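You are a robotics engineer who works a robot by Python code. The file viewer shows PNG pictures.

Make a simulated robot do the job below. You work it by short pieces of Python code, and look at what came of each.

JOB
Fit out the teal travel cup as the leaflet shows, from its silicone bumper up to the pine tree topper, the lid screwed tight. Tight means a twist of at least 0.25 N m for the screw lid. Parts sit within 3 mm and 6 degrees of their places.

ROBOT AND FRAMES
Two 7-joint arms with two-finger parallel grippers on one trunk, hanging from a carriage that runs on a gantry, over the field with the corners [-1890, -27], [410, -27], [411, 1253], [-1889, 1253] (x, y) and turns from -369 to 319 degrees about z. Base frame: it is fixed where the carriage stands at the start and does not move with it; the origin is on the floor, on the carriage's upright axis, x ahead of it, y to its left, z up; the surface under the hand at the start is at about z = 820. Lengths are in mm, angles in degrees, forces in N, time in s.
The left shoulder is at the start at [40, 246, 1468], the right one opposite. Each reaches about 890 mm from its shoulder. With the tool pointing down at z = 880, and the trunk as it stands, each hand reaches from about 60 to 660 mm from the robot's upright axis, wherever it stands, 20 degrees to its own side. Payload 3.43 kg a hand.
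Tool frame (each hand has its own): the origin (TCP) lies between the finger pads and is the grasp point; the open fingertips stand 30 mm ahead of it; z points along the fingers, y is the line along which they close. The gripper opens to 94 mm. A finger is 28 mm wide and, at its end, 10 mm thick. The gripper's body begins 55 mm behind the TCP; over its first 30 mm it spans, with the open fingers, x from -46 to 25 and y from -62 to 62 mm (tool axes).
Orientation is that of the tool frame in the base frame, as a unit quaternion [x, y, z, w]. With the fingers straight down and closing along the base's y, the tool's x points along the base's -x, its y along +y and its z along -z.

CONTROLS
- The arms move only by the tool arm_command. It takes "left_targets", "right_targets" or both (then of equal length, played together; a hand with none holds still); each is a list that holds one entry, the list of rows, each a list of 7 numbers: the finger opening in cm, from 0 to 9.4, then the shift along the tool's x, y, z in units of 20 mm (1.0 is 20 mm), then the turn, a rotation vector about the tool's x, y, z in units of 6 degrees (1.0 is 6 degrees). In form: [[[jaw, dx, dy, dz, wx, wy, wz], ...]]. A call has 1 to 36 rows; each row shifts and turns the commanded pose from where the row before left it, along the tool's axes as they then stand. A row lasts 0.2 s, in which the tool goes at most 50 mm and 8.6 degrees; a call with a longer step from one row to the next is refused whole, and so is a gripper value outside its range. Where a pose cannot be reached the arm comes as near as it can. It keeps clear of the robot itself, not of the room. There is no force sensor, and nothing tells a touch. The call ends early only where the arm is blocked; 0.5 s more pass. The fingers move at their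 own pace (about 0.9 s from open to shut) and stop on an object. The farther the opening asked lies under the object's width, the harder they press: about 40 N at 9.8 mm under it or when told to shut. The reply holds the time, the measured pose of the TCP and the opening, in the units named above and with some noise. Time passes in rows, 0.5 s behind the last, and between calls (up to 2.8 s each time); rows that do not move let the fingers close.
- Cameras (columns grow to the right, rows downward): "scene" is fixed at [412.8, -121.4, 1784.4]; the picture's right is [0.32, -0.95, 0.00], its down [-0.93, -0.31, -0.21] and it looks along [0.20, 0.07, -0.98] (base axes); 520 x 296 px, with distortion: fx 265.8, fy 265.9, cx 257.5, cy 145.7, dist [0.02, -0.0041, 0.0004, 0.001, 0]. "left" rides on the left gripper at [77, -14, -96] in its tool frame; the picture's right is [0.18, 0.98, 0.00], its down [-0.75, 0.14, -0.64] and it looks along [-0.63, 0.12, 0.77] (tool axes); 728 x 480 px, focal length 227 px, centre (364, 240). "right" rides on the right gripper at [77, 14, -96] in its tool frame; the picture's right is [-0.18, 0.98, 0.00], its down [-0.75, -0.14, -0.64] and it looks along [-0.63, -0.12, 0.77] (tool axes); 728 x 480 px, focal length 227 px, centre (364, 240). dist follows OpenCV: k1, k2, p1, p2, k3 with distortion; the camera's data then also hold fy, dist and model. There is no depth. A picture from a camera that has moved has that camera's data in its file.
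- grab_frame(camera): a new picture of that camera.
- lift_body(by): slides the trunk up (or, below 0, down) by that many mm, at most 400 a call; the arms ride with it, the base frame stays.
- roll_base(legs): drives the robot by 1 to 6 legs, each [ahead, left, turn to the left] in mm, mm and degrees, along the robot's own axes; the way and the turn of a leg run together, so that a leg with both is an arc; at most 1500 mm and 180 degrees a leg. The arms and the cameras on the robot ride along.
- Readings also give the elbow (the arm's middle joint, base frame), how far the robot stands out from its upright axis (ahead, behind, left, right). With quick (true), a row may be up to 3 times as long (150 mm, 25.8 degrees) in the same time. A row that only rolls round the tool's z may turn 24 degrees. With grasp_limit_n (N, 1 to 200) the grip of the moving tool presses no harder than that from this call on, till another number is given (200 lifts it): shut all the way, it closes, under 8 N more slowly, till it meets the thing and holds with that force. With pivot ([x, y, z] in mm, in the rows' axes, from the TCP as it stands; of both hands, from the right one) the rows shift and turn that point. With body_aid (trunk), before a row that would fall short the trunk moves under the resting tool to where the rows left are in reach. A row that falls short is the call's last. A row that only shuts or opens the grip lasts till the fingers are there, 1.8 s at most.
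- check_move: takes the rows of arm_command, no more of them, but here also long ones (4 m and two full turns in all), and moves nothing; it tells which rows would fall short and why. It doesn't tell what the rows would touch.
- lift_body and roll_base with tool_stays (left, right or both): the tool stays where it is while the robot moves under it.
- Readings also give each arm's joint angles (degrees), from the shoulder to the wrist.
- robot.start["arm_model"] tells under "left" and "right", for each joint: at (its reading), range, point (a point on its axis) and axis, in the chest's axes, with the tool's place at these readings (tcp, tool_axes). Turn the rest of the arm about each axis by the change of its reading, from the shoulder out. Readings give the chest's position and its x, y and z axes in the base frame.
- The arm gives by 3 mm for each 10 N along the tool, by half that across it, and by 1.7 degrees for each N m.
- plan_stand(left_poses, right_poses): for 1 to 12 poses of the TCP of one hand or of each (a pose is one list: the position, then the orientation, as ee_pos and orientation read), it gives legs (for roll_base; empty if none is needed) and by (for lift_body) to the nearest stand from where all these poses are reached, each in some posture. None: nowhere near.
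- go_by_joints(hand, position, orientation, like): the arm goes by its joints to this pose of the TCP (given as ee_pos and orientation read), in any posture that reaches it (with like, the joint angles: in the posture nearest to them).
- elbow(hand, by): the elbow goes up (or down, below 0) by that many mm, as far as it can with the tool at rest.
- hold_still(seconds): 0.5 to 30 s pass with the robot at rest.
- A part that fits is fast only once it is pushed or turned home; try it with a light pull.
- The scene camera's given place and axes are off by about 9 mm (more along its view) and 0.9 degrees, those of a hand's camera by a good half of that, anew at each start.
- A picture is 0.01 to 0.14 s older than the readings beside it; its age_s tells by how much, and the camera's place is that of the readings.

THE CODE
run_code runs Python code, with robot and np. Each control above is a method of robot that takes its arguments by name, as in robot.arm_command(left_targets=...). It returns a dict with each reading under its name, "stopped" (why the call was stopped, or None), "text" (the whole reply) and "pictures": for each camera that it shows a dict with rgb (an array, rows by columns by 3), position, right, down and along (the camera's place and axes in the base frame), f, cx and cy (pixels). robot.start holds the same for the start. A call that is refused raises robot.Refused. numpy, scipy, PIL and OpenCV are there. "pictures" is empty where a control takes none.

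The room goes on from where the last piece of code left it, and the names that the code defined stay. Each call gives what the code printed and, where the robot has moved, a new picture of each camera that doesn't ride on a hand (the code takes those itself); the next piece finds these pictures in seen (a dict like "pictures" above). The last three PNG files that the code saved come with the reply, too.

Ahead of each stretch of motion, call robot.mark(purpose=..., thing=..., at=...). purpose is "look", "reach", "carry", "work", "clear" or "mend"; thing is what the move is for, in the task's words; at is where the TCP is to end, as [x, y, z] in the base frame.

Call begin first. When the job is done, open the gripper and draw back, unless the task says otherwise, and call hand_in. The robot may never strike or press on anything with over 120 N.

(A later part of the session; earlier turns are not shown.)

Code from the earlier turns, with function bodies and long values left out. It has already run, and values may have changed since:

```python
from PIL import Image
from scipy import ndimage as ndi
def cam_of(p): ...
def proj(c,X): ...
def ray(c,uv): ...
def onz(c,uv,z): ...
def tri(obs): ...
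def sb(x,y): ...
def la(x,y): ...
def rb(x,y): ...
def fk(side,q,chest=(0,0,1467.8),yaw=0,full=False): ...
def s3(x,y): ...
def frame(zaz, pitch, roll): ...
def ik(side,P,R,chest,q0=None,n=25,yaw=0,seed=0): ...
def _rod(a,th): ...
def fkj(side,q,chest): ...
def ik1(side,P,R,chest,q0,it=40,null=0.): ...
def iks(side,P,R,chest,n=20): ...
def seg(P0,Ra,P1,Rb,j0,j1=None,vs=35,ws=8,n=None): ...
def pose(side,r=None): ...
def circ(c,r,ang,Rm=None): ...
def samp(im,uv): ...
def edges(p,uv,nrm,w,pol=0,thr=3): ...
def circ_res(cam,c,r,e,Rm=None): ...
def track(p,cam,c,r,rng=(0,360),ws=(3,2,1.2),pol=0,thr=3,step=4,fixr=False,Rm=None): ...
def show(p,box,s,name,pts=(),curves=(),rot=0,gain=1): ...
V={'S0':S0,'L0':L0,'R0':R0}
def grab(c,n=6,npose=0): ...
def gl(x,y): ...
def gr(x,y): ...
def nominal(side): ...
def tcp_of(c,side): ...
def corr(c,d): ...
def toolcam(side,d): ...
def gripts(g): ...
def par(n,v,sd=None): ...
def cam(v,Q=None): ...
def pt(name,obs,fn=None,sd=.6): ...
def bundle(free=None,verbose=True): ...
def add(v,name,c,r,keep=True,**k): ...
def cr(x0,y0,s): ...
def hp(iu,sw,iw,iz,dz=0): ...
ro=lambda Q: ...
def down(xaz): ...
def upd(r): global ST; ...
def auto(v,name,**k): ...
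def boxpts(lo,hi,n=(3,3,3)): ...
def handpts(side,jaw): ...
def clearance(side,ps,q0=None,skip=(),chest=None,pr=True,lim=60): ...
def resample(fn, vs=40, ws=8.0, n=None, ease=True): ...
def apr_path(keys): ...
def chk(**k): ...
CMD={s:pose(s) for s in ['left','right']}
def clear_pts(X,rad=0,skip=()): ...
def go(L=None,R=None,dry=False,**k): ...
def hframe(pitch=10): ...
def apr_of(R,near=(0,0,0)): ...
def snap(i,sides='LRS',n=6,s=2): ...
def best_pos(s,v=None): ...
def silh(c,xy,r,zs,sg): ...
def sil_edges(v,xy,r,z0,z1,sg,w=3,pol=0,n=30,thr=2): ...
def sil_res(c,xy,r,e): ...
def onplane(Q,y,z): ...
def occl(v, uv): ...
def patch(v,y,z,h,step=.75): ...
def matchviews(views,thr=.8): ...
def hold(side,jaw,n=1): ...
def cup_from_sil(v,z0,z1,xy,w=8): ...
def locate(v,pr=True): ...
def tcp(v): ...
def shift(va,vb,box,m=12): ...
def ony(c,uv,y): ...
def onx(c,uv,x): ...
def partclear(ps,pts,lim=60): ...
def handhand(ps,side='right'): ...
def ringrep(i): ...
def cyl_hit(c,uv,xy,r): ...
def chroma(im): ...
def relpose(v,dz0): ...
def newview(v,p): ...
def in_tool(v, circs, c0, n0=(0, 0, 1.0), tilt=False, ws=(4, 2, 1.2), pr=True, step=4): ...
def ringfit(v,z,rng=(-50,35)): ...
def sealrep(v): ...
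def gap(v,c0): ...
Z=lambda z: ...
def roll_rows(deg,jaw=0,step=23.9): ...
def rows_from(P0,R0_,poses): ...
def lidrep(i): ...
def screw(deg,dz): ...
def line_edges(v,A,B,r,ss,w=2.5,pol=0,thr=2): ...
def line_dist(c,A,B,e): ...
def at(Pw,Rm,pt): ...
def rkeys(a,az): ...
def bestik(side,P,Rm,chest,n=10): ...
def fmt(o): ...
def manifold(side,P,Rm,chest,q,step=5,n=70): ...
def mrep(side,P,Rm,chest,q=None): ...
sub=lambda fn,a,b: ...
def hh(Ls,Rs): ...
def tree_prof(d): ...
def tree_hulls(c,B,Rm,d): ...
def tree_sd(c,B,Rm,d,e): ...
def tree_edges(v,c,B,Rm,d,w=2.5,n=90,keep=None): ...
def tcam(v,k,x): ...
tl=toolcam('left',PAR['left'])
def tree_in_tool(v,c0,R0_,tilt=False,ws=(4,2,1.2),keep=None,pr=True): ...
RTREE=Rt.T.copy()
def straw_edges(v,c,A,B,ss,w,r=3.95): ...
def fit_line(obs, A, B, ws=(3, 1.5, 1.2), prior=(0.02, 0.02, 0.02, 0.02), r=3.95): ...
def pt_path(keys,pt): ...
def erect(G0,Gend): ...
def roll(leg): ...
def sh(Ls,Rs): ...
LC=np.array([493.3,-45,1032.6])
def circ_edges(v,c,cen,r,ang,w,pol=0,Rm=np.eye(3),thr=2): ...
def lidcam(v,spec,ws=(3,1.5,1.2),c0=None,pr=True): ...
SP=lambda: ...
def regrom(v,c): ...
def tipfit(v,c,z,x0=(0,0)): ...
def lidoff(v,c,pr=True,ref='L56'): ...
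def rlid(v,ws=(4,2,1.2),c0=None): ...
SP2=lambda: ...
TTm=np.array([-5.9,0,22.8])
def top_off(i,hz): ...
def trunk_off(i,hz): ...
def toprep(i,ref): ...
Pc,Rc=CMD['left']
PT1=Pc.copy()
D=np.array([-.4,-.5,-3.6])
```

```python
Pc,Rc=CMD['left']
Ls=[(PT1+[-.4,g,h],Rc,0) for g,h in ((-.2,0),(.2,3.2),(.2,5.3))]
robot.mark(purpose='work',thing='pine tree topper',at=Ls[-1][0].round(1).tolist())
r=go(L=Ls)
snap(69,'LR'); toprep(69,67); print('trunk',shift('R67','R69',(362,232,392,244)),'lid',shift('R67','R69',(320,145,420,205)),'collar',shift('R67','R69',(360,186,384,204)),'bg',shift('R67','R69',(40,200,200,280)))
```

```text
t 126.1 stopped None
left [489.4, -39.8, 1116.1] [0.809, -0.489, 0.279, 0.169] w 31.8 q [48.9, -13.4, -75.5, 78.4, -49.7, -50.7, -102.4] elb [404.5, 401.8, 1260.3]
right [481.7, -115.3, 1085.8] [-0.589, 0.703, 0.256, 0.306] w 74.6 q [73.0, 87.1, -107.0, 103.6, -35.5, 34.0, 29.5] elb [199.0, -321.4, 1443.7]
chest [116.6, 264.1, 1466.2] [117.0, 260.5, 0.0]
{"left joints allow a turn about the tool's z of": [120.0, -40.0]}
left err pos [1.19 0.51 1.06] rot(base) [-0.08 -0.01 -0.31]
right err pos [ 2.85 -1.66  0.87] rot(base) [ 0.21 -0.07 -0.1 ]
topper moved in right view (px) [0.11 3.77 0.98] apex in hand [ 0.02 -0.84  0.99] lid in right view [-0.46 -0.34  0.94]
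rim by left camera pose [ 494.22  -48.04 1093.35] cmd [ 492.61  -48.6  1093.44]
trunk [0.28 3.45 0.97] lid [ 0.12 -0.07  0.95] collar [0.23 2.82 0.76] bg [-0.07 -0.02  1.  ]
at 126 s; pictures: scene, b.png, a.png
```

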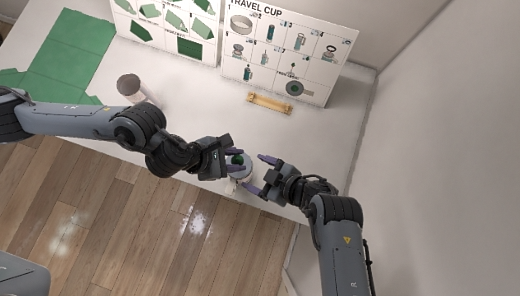

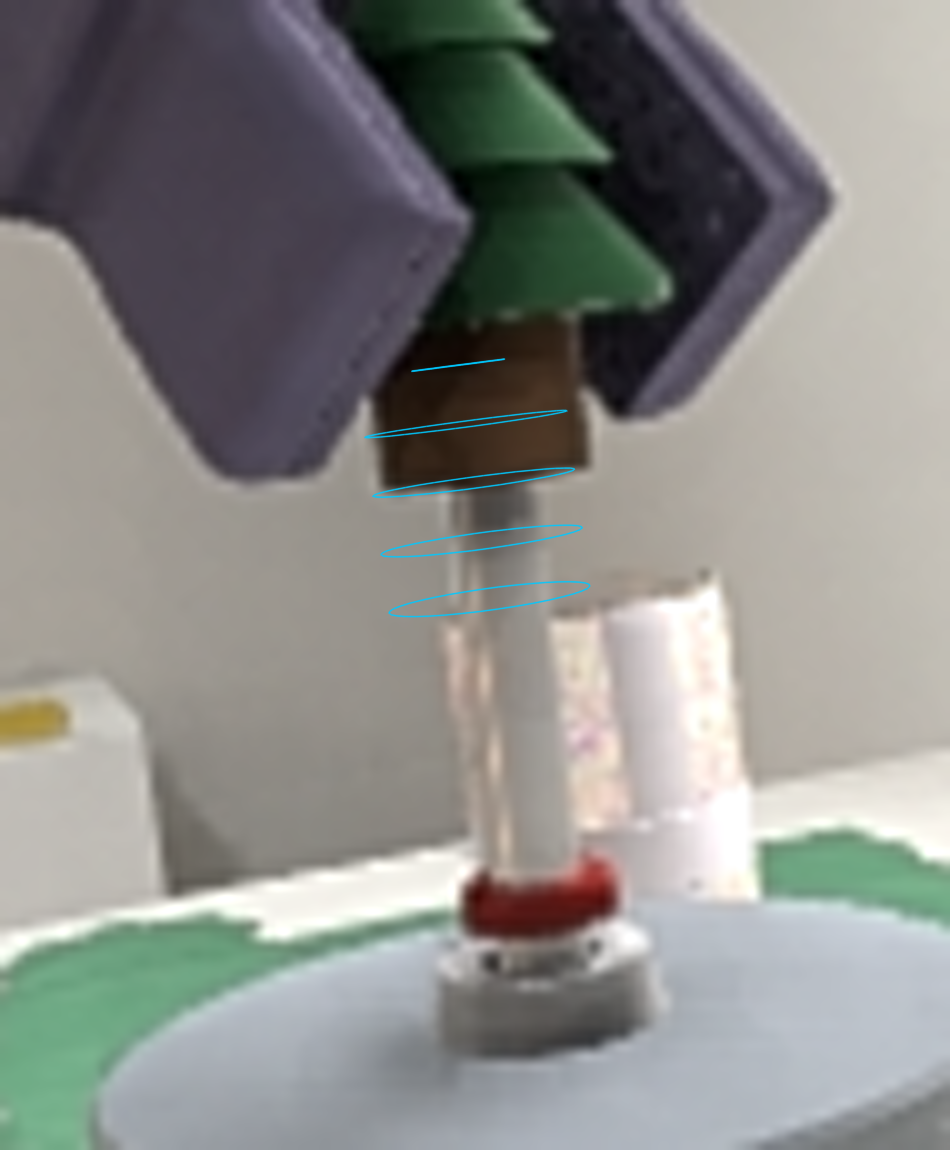

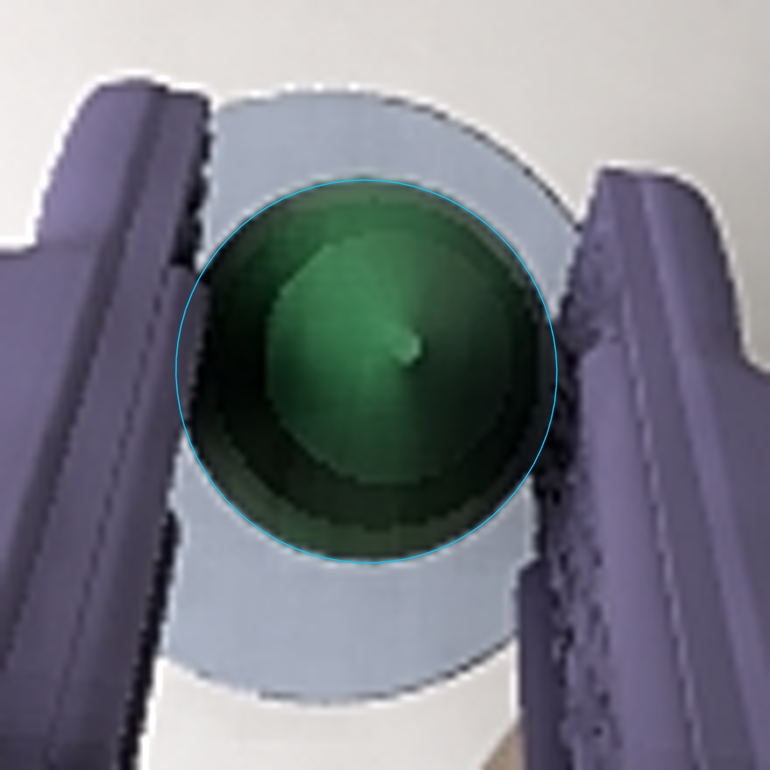

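```python
import linecache
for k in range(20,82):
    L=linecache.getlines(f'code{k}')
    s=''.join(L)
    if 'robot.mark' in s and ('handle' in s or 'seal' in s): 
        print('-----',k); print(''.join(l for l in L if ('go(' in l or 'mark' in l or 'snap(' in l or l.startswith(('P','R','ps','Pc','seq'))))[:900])
for i in range(14,32):
    v=f'R{i}'; print(v,tcp(v)[0].round(1))
```

```text
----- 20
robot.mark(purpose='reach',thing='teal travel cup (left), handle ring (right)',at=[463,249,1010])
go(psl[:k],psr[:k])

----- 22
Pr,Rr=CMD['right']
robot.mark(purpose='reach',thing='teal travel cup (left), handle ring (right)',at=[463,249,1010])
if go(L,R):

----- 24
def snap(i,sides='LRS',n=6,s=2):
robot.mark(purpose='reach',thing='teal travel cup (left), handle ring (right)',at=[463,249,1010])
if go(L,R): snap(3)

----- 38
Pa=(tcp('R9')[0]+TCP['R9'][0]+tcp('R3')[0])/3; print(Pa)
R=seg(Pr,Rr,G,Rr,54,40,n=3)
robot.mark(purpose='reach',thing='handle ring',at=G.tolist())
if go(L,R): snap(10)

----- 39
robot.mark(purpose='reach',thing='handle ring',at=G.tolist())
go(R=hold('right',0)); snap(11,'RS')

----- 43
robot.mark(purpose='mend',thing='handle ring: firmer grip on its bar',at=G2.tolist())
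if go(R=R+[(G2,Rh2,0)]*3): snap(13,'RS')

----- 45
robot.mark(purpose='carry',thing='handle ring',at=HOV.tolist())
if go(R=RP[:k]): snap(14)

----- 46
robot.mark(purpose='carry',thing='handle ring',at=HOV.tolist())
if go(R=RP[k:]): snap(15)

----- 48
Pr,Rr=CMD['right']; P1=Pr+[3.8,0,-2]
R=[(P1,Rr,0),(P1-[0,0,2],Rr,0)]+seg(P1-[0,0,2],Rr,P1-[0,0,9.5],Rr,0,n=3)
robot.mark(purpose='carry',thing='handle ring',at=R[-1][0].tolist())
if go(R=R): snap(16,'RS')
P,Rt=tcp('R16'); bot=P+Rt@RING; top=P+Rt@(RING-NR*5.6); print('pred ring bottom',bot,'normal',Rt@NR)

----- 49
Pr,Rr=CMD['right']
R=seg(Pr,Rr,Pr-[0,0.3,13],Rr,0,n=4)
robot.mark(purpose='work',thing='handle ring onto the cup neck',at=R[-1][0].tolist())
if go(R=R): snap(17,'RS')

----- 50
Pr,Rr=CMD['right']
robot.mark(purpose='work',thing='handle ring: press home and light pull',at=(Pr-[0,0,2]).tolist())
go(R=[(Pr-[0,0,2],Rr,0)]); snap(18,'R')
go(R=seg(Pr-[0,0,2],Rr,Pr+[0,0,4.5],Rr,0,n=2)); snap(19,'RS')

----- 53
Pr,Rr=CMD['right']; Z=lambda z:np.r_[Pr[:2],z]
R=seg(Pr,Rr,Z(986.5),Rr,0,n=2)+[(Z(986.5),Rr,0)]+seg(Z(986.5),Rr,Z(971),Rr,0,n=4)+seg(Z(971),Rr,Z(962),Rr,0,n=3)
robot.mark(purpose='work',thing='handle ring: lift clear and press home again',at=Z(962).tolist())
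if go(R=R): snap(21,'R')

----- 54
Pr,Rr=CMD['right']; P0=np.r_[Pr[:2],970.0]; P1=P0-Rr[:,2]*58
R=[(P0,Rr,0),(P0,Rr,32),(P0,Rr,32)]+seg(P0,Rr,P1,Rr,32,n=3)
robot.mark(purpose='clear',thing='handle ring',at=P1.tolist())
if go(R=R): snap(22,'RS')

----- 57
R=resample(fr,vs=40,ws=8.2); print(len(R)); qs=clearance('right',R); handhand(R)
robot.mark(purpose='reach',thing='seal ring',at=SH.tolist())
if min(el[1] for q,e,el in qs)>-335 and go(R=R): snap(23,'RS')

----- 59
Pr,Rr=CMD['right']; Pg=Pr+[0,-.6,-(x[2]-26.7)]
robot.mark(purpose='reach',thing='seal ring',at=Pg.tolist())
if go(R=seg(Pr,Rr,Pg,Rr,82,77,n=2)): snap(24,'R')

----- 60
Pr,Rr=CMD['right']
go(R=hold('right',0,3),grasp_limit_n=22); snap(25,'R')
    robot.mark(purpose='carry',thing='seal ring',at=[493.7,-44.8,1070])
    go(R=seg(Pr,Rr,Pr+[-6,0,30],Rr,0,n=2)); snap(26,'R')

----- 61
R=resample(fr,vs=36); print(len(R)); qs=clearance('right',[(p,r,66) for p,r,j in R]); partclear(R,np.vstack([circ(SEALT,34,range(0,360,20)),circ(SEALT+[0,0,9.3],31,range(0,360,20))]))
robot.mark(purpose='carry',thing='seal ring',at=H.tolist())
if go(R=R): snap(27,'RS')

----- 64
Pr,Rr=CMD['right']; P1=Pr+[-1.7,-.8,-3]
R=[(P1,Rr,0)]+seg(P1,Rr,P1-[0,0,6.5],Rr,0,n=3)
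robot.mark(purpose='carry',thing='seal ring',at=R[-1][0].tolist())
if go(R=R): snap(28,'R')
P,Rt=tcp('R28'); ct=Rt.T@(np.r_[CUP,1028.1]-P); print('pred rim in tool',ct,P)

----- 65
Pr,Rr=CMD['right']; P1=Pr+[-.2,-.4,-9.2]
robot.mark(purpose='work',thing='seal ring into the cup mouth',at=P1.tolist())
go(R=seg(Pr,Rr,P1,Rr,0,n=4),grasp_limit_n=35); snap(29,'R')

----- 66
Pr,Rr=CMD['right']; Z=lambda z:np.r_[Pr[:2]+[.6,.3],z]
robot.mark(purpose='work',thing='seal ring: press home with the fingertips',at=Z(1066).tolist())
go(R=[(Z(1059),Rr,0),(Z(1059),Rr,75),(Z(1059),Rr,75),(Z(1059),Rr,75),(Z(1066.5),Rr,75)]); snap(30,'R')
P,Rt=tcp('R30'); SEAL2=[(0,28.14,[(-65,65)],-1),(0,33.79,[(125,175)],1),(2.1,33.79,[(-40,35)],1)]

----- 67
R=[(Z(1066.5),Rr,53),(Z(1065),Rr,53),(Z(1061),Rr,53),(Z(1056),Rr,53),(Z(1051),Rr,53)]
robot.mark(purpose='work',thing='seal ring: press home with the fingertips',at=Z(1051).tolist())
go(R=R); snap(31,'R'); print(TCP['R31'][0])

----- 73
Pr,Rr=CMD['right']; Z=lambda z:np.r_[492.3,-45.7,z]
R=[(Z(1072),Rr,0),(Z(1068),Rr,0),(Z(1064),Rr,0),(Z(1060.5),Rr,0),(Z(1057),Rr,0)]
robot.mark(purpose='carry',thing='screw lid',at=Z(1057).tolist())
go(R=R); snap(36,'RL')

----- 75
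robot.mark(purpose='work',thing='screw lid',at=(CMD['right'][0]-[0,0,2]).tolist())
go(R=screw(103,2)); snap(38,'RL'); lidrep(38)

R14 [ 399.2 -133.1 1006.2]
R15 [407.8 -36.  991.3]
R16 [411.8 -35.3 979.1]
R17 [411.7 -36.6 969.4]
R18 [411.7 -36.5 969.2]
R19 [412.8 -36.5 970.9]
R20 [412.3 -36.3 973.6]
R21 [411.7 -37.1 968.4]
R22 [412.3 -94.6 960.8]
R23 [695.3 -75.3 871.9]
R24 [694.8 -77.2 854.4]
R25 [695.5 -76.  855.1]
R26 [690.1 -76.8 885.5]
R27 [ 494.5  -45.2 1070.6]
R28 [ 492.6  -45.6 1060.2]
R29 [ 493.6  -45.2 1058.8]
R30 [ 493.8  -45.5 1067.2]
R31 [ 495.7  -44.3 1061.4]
at 126 s; pictures: none, as the robot has not moved
```

```python
Pc,Rc=CMD['left']; XY=PT1+[-.8,.2,0]
Ls=[(XY+[0,0,h],Rc,0) for h in (10,18,24)]
robot.mark(purpose='mend',thing='straw: lift clear and press home again',at=Ls[-1][0].round(1).tolist())
r=go(L=Ls)
snap(70,'LR')
def gaps(i):
    # heights over the lid in the right view, from the red collar and the trunk's lower edge
    v=f'R{i}'; im=V[v]['f32']; c=dict(cam('R65')); c['t']=c['t']+LC-[493.5,-44.4,1032.99]; s=shift('R65',v,(320,145,420,180)); c['cx']+=s[0]; c['cy']+=s[1]
    h=np.arange(0,100,.1); f=(c['t']-LC)*[1,1,0]; f/=np.linalg.norm(f)
    red=samp(im,proj(c,LC+f*6.3+np.outer(h,[0,0,1]))[None])[0]; w=np.clip((red[:,0]-red[:,1])/(red.sum(1)+30)-.12,0,None)*(h<38); hc=(w*h).sum()/w.sum()
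    col=np.mean([samp(im,proj(c,LC+np.cross(f,[0,0,1])*k+f*5.5+np.outer(h,[0,0,1]))[None])[0].mean(1) for k in (-6.3,6.3)],0); g=np.gradient(ndi.gaussian_filter1d(col,4)); m=(h>hc+30)&(h<hc+42); k=np.where(m)[0][np.argmin(g[m])]
    print(v,'lid shift',s,'collar centre over lid %.2f'%hc,'trunk bottom %.2f'%h[k],'diff %.2f'%(h[k]-hc))
for i in (63,66,67,68,69,70): gaps(i)
o=top_off(70,9.5); show(V['R70'],(330,175,425,305),8,'b.png',rot=180,gain=1.3)
```

```text
t 127.0 stopped None
left [489.9, -38.4, 1134.4] [0.81, -0.488, 0.279, 0.168] w 31.8 q [49.4, -14.1, -73.1, 79.7, -53.8, -52.0, -100.0] elb [406.8, 400.0, 1264.3]
right [481.7, -115.4, 1085.7] [-0.589, 0.703, 0.256, 0.306] w 74.6 q [72.9, 87.1, -107.0, 103.6, -35.5, 34.0, 29.5] elb [199.0, -321.4, 1443.7]
chest [116.7, 264.0, 1466.3] [117.0, 260.4, 0.0]
{"left joints allow a turn about the tool's z of": [120.0, -40.0]}
left err pos [2.09 1.91 0.66] rot(base) [-0.   -0.01 -0.13]
right err pos [ 2.85 -1.76  0.77] rot(base) [ 0.21 -0.07 -0.1 ]
R63 lid shift [ 0.04 -0.1   0.99] collar centre over lid 8.61 trunk bottom 45.40 diff 36.79
R66 lid shift [-0.01 -0.06  0.99] collar centre over lid 8.42 trunk bottom 50.40 diff 41.98
R67 lid shift [-1.01 -0.26  0.97] collar centre over lid 8.29 trunk bottom 44.10 diff 35.81
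R68 lid shift [-1.14 -1.47  0.94] collar centre over lid 8.71 trunk bottom 44.90 diff 36.19
R69 lid shift [-0.47 -0.74  0.97] collar centre over lid 11.44 trunk bottom 47.50 diff 36.06
R70 lid shift [-0.28 -0.41  0.97] collar centre over lid 30.28 trunk bottom 65.70 diff 35.42
L70 base [ 493.97  -47.13 1098.92] lid [ 493.52  -46.85 1035.7 ] topper minus axis [ 0.45 -0.29] gap 6.7142696690416415 tilt [-0.06  0.27] 62 0.2
at 127 s; pictures: scene, a.png, b.png
```

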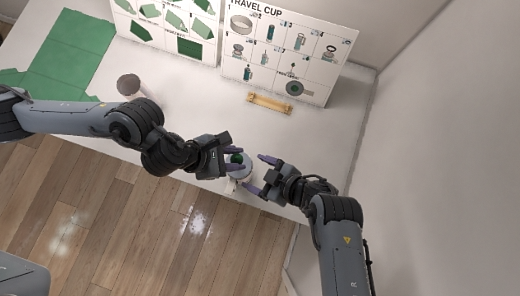

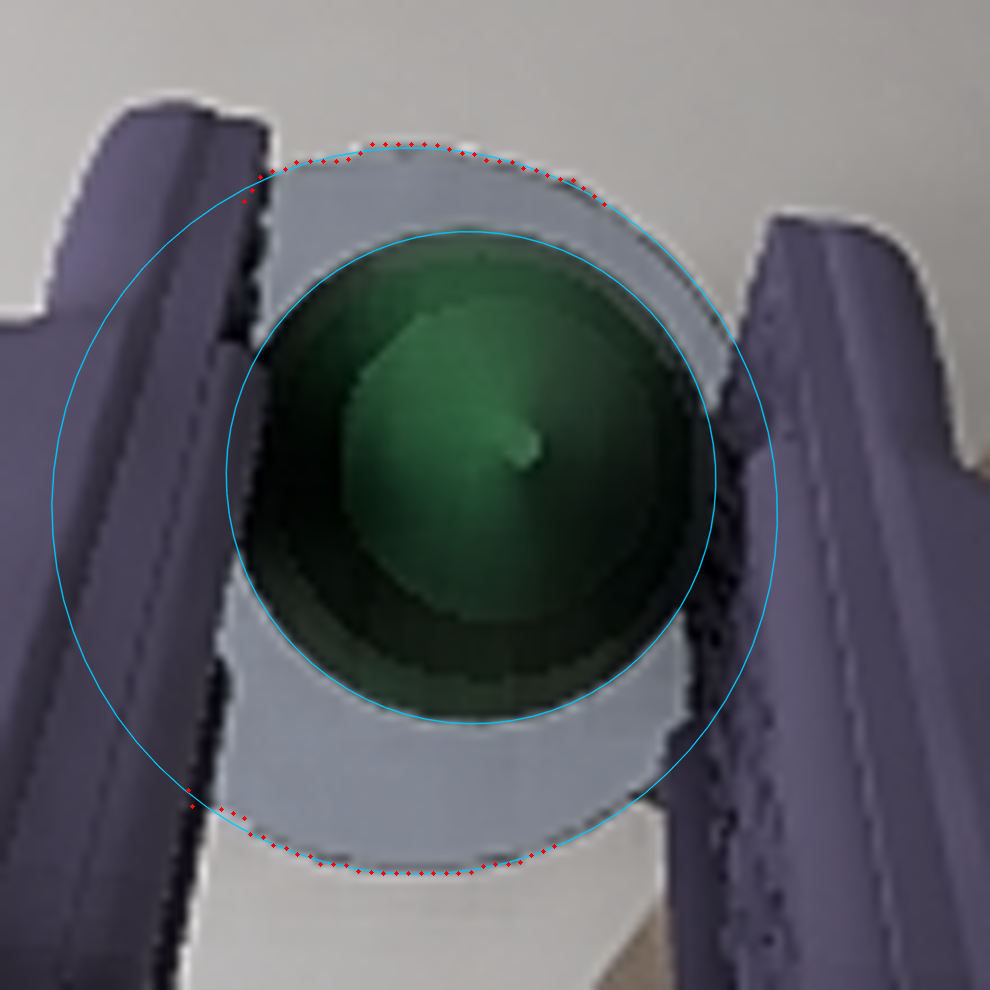

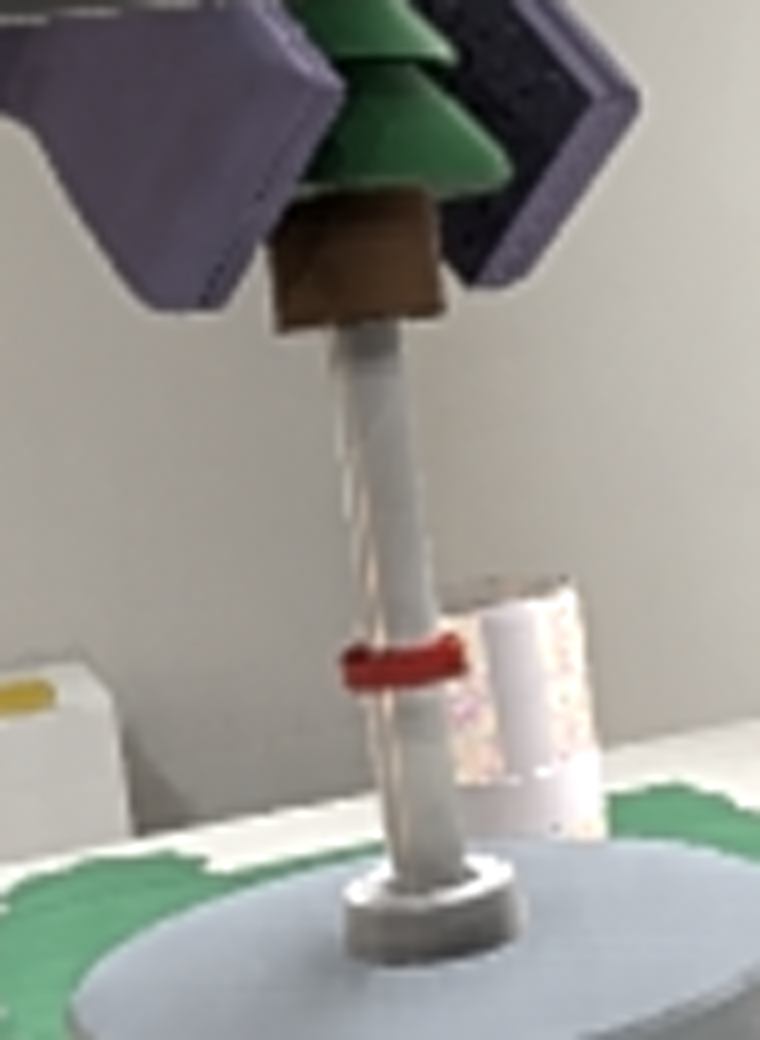

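```python
Pc,Rc=CMD['left']; XY=PT1+[-.7,0,0]
Ls=[(XY+[0,0,h],Rc,0) for h in (18,10,4,1,-1.5,-3.8,-3.8)]
robot.mark(purpose='mend',thing='straw: press home again',at=Ls[-1][0].round(1).tolist())
r=go(L=Ls)
snap(71,'LR'); gaps(71); toprep(71,68)
```

```text
t 128.6 stopped None
left [490.8, -40.8, 1112.3] [0.809, -0.487, 0.282, 0.17] w 31.8 q [48.4, -13.0, -75.8, 78.6, -48.3, -50.5, -103.5] elb [404.3, 403.6, 1258.0]
right [482.1, -115.7, 1085.7] [-0.588, 0.703, 0.255, 0.307] w 74.6 q [73.0, 87.1, -107.0, 103.6, -35.5, 34.0, 29.5] elb [199.0, -321.4, 1443.7]
chest [116.9, 263.9, 1466.0] [117.0, 260.4, 0.0]
{"left joints allow a turn about the tool's z of": [120.0, -40.0]}
left err pos [ 2.89 -0.29  6.36] rot(base) [-0.41 -0.19 -0.1 ]
right err pos [ 3.25 -2.06  0.77] rot(base) [ 0.23 -0.19 -0.24]
R71 lid shift [-1.   -0.94  0.97] collar centre over lid 8.75 trunk bottom 44.50 diff 35.75
topper moved in right view (px) [0.21 0.01 0.98] apex in hand [ 0.05 -0.9   0.99] lid in right view [-0.65 -0.58  0.94]
rim by left camera pose [ 494.6   -48.5  1090.06] cmd [ 492.31  -48.8  1084.34]
at 129 s; pictures: scene, b.png, a.png
```

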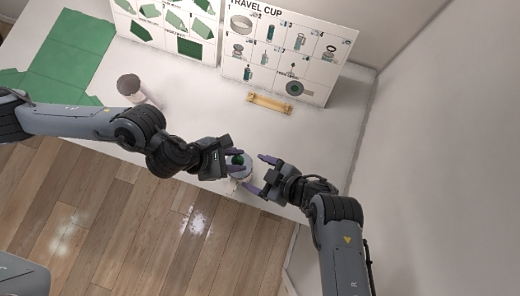

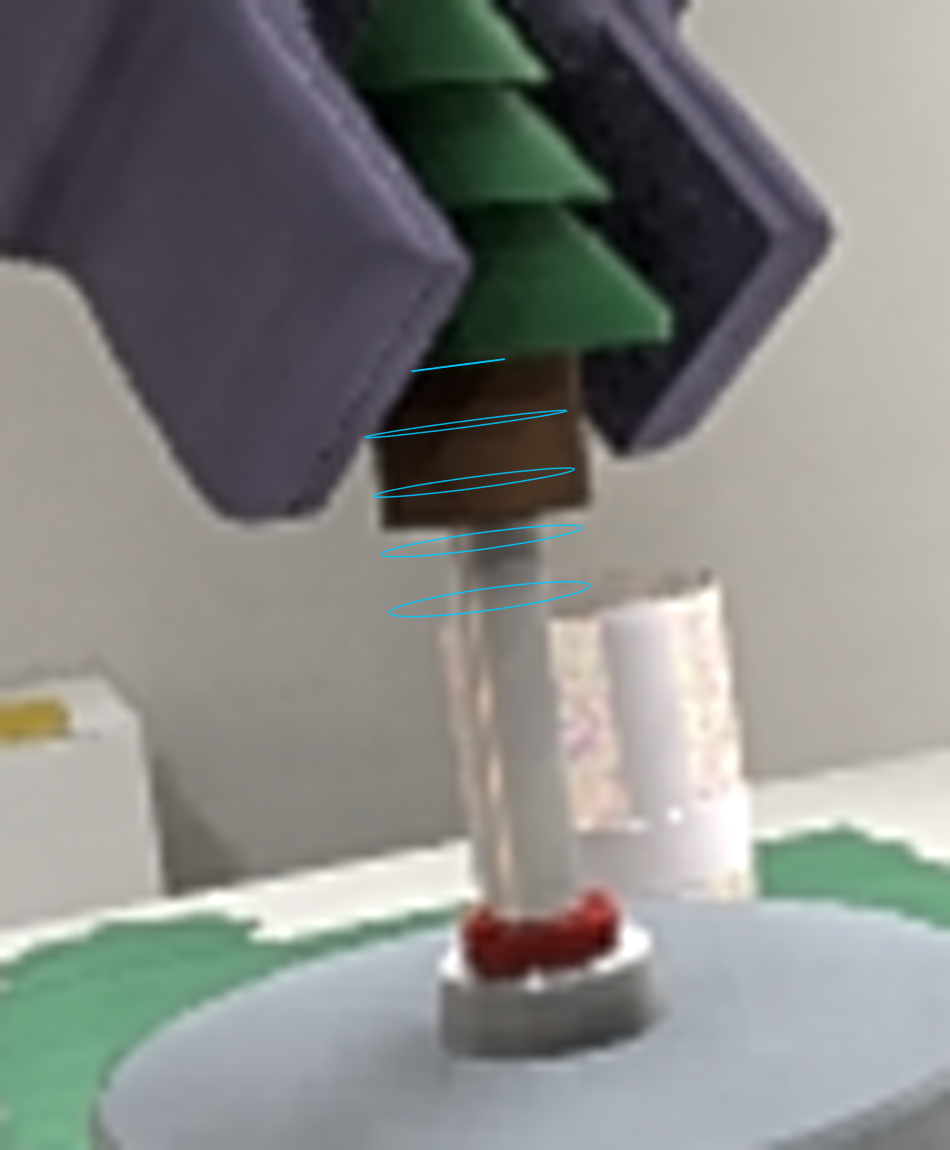

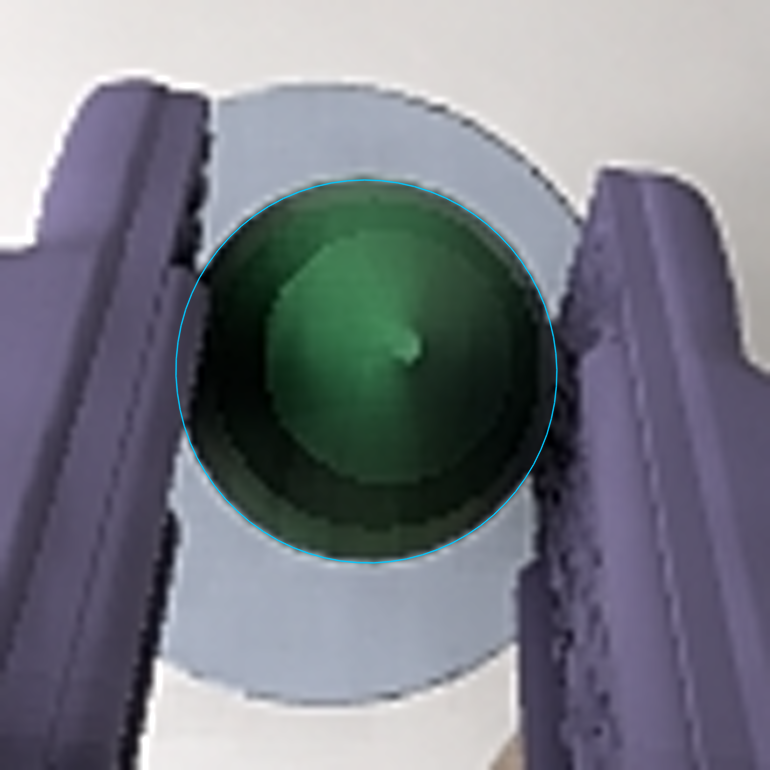

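```python
Pc,Rc=CMD['left']
Ls=[(XY+[0,0,h],Rc,0) for h in (-.5,2,3.2)]
robot.mark(purpose='work',thing='straw and topper: light pull',at=Ls[-1][0].round(1).tolist())
r=go(L=Ls)
snap(72,'LR'); gaps(72); toprep(72,69)
for i in (67,68,69,71,72): print(i,'bg',shift('R65',f'R{i}',(40,200,200,280)),'lid',shift('R65',f'R{i}',(320,145,420,182)),'collar',shift('R65',f'R{i}',(362,193,382,204),m=6),'trunk',shift('R67',f'R{i}',(362,232,392,244)))
ims=[]
for i in (65,67,69,72):
    show(V[f'R{i}'],(352,178,392,212),14,'a.png',rot=180,gain=1.3); ims.append(np.array(Image.open('a.png')))
Image.fromarray(np.vstack([np.hstack(ims[:2]),np.hstack(ims[2:])])).save('a.png')
```

```text
t 129.6 stopped None
left [489.8, -40.2, 1113.1] [0.81, -0.488, 0.278, 0.168] w 31.8 q [48.5, -13.3, -75.4, 78.5, -49.3, -50.8, -103.0] elb [403.1, 406.8, 1259.6]
right [481.8, -115.4, 1085.8] [-0.589, 0.703, 0.256, 0.306] w 74.6 q [73.0, 87.1, -107.0, 103.7, -35.6, 34.0, 29.5] elb [199.0, -321.4, 1443.7]
chest [116.7, 264.0, 1465.8] [117.0, 260.4, 0.0]
{"left joints allow a turn about the tool's z of": [120.0, -40.0]}
left err pos [1.89 0.31 0.16] rot(base) [ 0.05  0.08 -0.15]
right err pos [ 2.95 -1.76  0.87] rot(base) [ 0.21 -0.07 -0.1 ]
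R72 lid shift [-0.18 -0.82  0.98] collar centre over lid 9.63 trunk bottom 45.30 diff 35.67
topper moved in right view (px) [ 0.23 -2.42  0.96] apex in hand [ 0.07 -0.98  0.99] lid in right view [-0.35 -0.44  0.95]
rim by left camera pose [ 494.1   -48.17 1091.28] cmd [ 492.31  -48.8  1091.34]
67 bg [ 0.04 -0.1   0.99] lid [-1.01 -0.27  0.97] collar [-1.07 -0.18  0.94] trunk [-0.02  0.01  1.  ]
68 bg [ 0.27 -0.13  0.96] lid [-1.13 -1.47  0.95] collar [-1.06 -0.96  0.95] trunk [-0.06 -0.52  0.98]
69 bg [-0.03 -0.11  0.99] lid [-0.47 -0.74  0.97] collar [-0.81  2.83  0.84] trunk [0.28 3.45 0.97]
71 bg [ 0.36 -0.07  0.96] lid [-0.99 -0.94  0.97] collar [-0.7  -0.56  0.94] trunk [ 0.08 -0.34  0.98]
72 bg [ 0.   -0.16  0.98] lid [-0.18 -0.81  0.98] collar [-0.36  0.27  0.92] trunk [0.51 1.05 0.97]
at 130 s; pictures: scene, b.png, a.png
```

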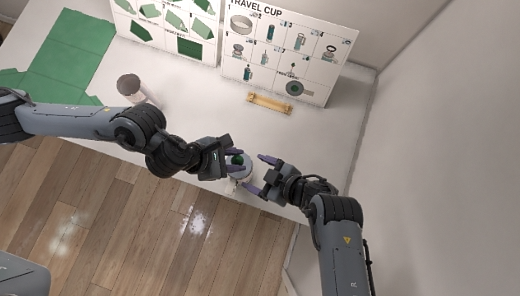

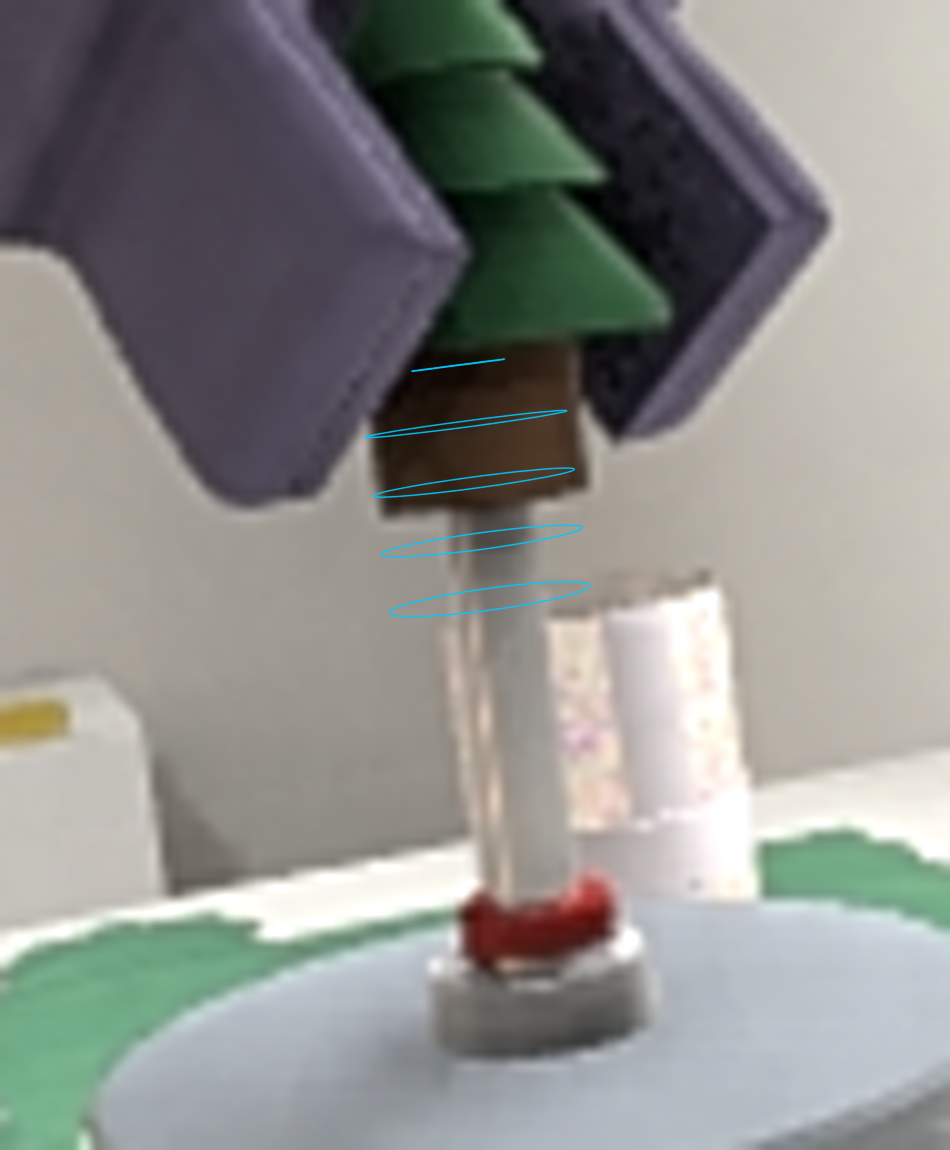

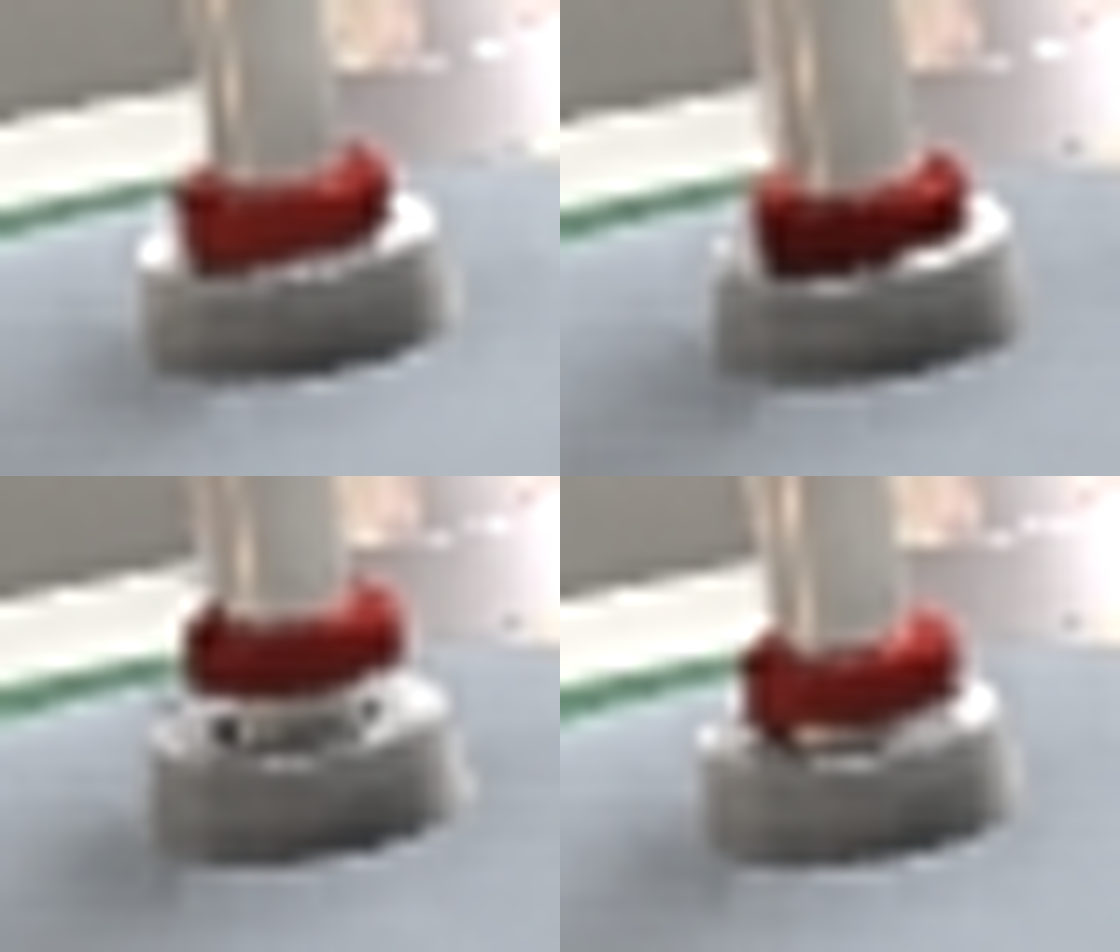

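```python
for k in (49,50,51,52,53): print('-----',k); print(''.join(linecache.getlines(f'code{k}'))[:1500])
show(V['R64'],(380,0,490,170),7,'a.png',rot=180,gain=1.2)
show(V['L55'],(380,150,500,245),10,'b.png',gain=1.1)
show(V['L45'],(400,60,520,170),9,'c.png',gain=1.1)
```

```text
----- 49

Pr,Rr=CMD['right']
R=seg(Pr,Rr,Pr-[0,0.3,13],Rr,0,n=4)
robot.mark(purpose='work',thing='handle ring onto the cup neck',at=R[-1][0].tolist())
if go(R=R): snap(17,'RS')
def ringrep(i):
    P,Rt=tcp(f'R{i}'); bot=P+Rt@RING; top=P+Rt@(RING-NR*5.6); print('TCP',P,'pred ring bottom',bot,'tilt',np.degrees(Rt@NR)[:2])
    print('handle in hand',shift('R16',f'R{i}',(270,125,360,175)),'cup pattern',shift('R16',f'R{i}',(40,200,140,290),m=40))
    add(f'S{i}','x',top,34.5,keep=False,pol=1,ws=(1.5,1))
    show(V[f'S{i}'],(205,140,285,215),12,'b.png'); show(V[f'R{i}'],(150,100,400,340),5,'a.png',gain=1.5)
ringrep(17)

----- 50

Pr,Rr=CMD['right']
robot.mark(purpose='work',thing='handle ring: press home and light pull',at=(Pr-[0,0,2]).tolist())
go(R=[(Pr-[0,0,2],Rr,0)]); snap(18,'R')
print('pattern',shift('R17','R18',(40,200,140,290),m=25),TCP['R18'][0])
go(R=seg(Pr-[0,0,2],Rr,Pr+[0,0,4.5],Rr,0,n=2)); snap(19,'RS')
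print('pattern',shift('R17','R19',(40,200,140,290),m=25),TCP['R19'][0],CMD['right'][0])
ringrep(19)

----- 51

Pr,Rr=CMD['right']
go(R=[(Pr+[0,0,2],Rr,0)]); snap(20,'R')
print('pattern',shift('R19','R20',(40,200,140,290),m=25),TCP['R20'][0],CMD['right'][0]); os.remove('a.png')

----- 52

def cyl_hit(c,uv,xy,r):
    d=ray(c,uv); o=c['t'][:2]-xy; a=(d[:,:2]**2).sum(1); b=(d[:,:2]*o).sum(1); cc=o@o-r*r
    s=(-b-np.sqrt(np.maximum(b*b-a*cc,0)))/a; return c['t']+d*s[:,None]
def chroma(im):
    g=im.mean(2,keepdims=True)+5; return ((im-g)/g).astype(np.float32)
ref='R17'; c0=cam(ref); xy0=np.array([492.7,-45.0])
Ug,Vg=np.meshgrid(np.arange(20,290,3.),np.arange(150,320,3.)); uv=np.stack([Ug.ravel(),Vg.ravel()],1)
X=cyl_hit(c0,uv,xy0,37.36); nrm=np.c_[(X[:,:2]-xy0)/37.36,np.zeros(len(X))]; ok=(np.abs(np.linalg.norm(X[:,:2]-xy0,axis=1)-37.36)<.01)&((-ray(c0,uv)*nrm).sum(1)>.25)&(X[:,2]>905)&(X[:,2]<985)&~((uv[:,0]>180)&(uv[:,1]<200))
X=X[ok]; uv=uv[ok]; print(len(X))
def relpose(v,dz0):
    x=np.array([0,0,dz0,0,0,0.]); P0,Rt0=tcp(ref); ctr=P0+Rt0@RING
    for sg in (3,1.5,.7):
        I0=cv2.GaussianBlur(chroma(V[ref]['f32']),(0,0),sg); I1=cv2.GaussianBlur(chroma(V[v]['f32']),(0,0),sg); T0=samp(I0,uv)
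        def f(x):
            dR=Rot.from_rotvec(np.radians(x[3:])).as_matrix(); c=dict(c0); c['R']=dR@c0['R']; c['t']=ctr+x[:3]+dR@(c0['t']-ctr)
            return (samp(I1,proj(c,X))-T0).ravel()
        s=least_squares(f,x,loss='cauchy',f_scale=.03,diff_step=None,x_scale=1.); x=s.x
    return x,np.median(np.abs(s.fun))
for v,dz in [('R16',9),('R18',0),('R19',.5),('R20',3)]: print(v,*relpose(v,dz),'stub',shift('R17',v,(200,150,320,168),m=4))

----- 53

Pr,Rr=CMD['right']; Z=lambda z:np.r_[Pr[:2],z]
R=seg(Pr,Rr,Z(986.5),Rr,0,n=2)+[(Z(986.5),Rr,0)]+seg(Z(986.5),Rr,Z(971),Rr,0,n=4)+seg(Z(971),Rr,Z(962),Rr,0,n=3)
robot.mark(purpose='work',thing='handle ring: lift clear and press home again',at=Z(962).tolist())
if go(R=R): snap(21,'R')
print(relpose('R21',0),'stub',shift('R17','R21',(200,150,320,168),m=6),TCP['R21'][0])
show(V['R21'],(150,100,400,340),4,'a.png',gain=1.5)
at 130 s; pictures: a.png, b.png, c.png
```

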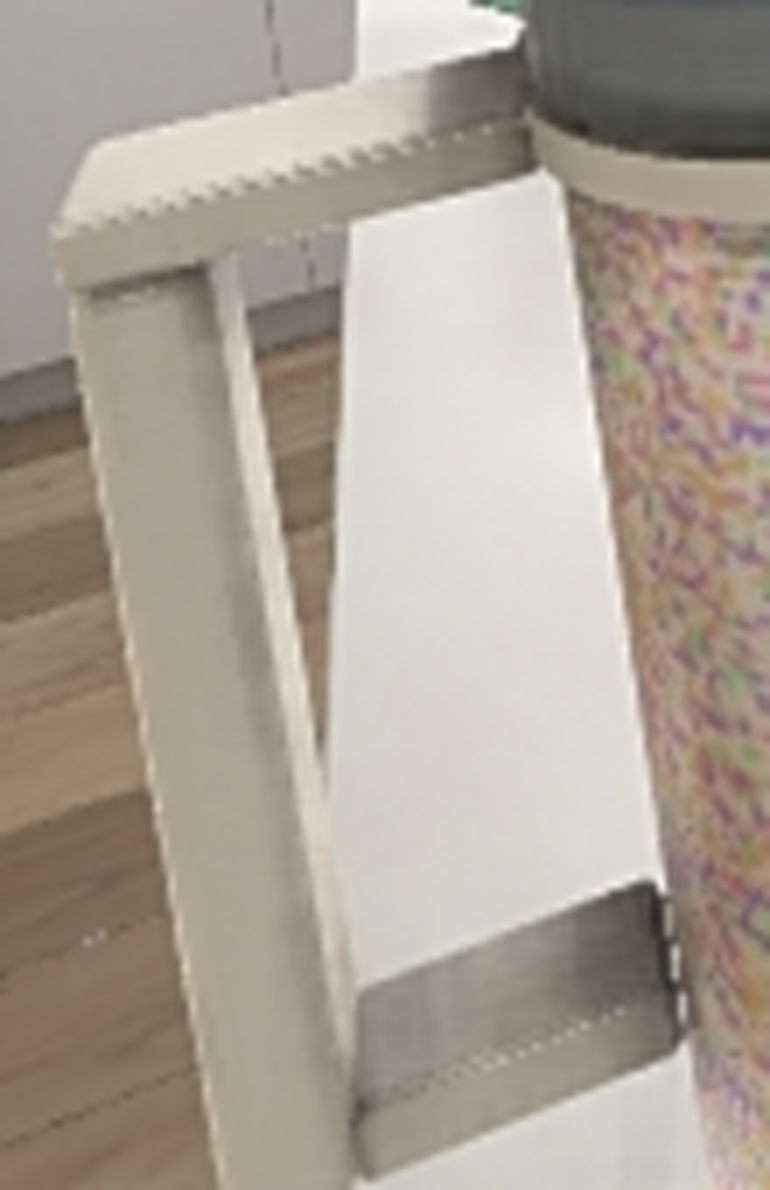

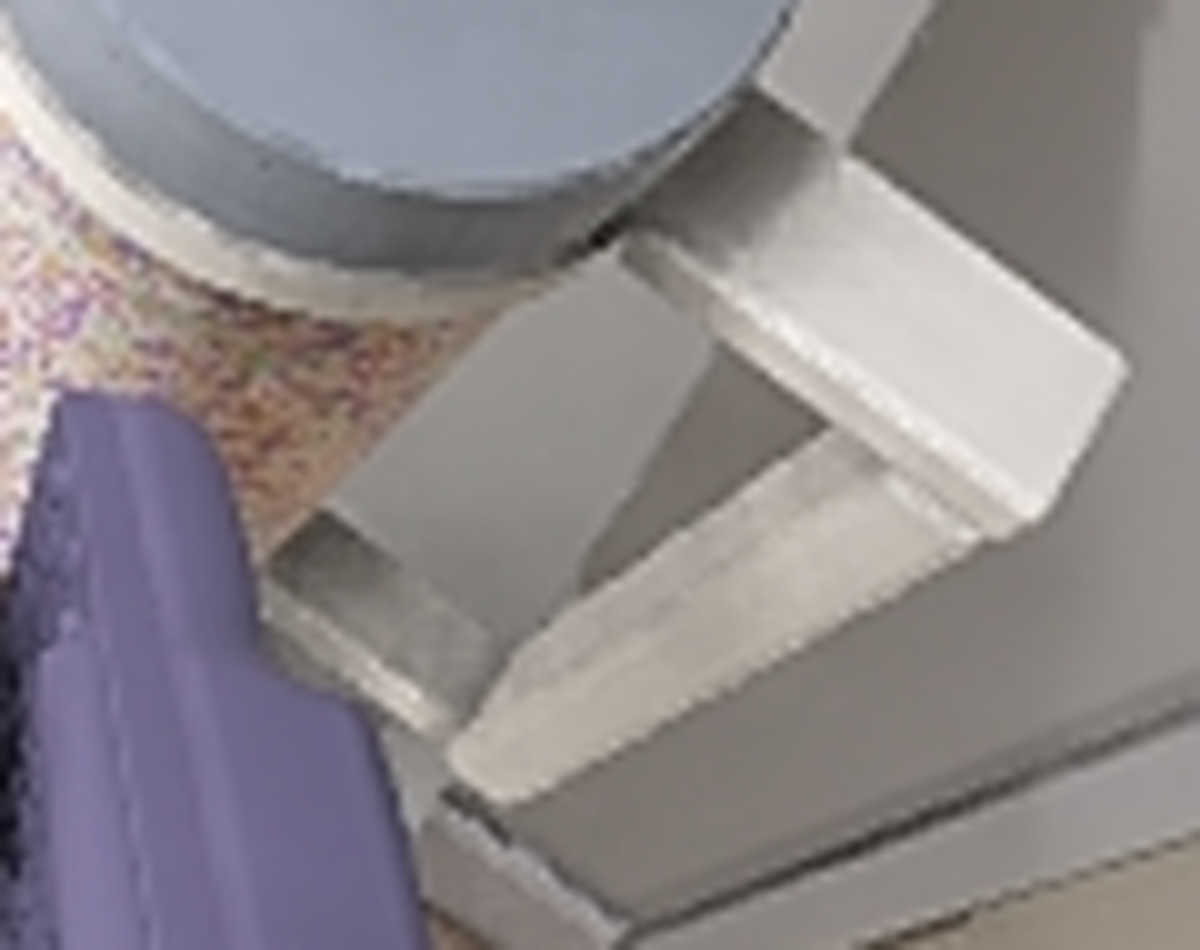

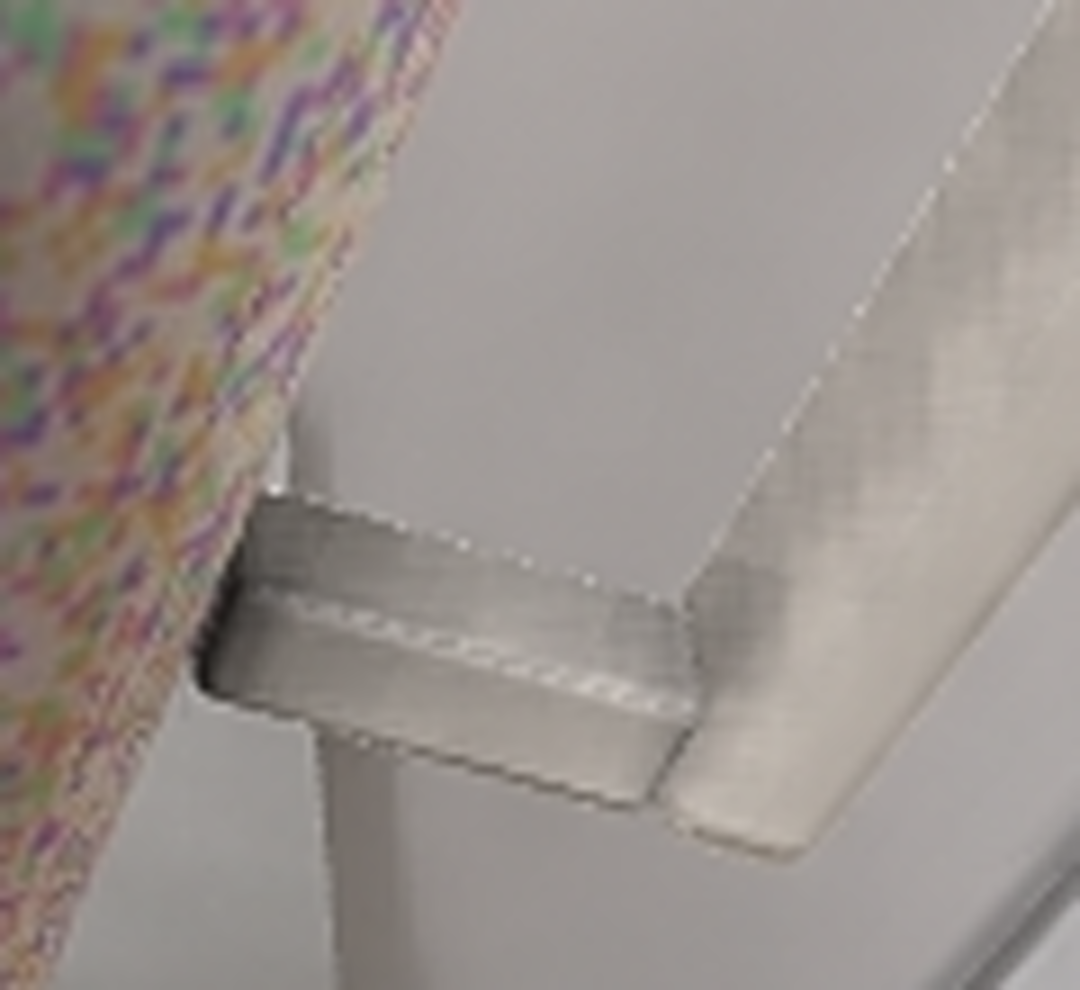

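```python
for v in ('R17','R20','R21','R22','R49','R3'):
    print(v,cam(v)['t'].round(),proj(cam(v),[456,-45,912]).round())
show(V['R22'],(0,0,728,480),2,'a.png',gain=1.2)
ims=[]
for v in ('R17','R20','R21','R22'):
    u=proj(cam(v),[456,-45,912])[0].astype(int); show(V[v],(u[0]-30,u[1]-30,u[0]+30,u[1]+30),10,'b.png',gain=1.4); ims.append(np.array(Image.open('b.png')))
Image.fromarray(np.vstack([np.hstack(ims[:2]),np.hstack(ims[2:])])).save('b.png')
show(V['R30'],(260,60,480,300),5,'c.png',gain=1.2)
```

```text
R17 [ 400. -114.  877.] [[216. 175.]]
R20 [ 400. -114.  881.] [[208. 166.]]
R21 [ 400. -114.  876.] [[218. 177.]]
R22 [ 399. -171.  868.] [[270. 128.]]
R49 [ 618. -195. 1030.] [[109.  53.]]
R3 [ 436. -318.  970.] [[-116.  282.]]
at 130 s; pictures: a.png, b.png, c.png
```

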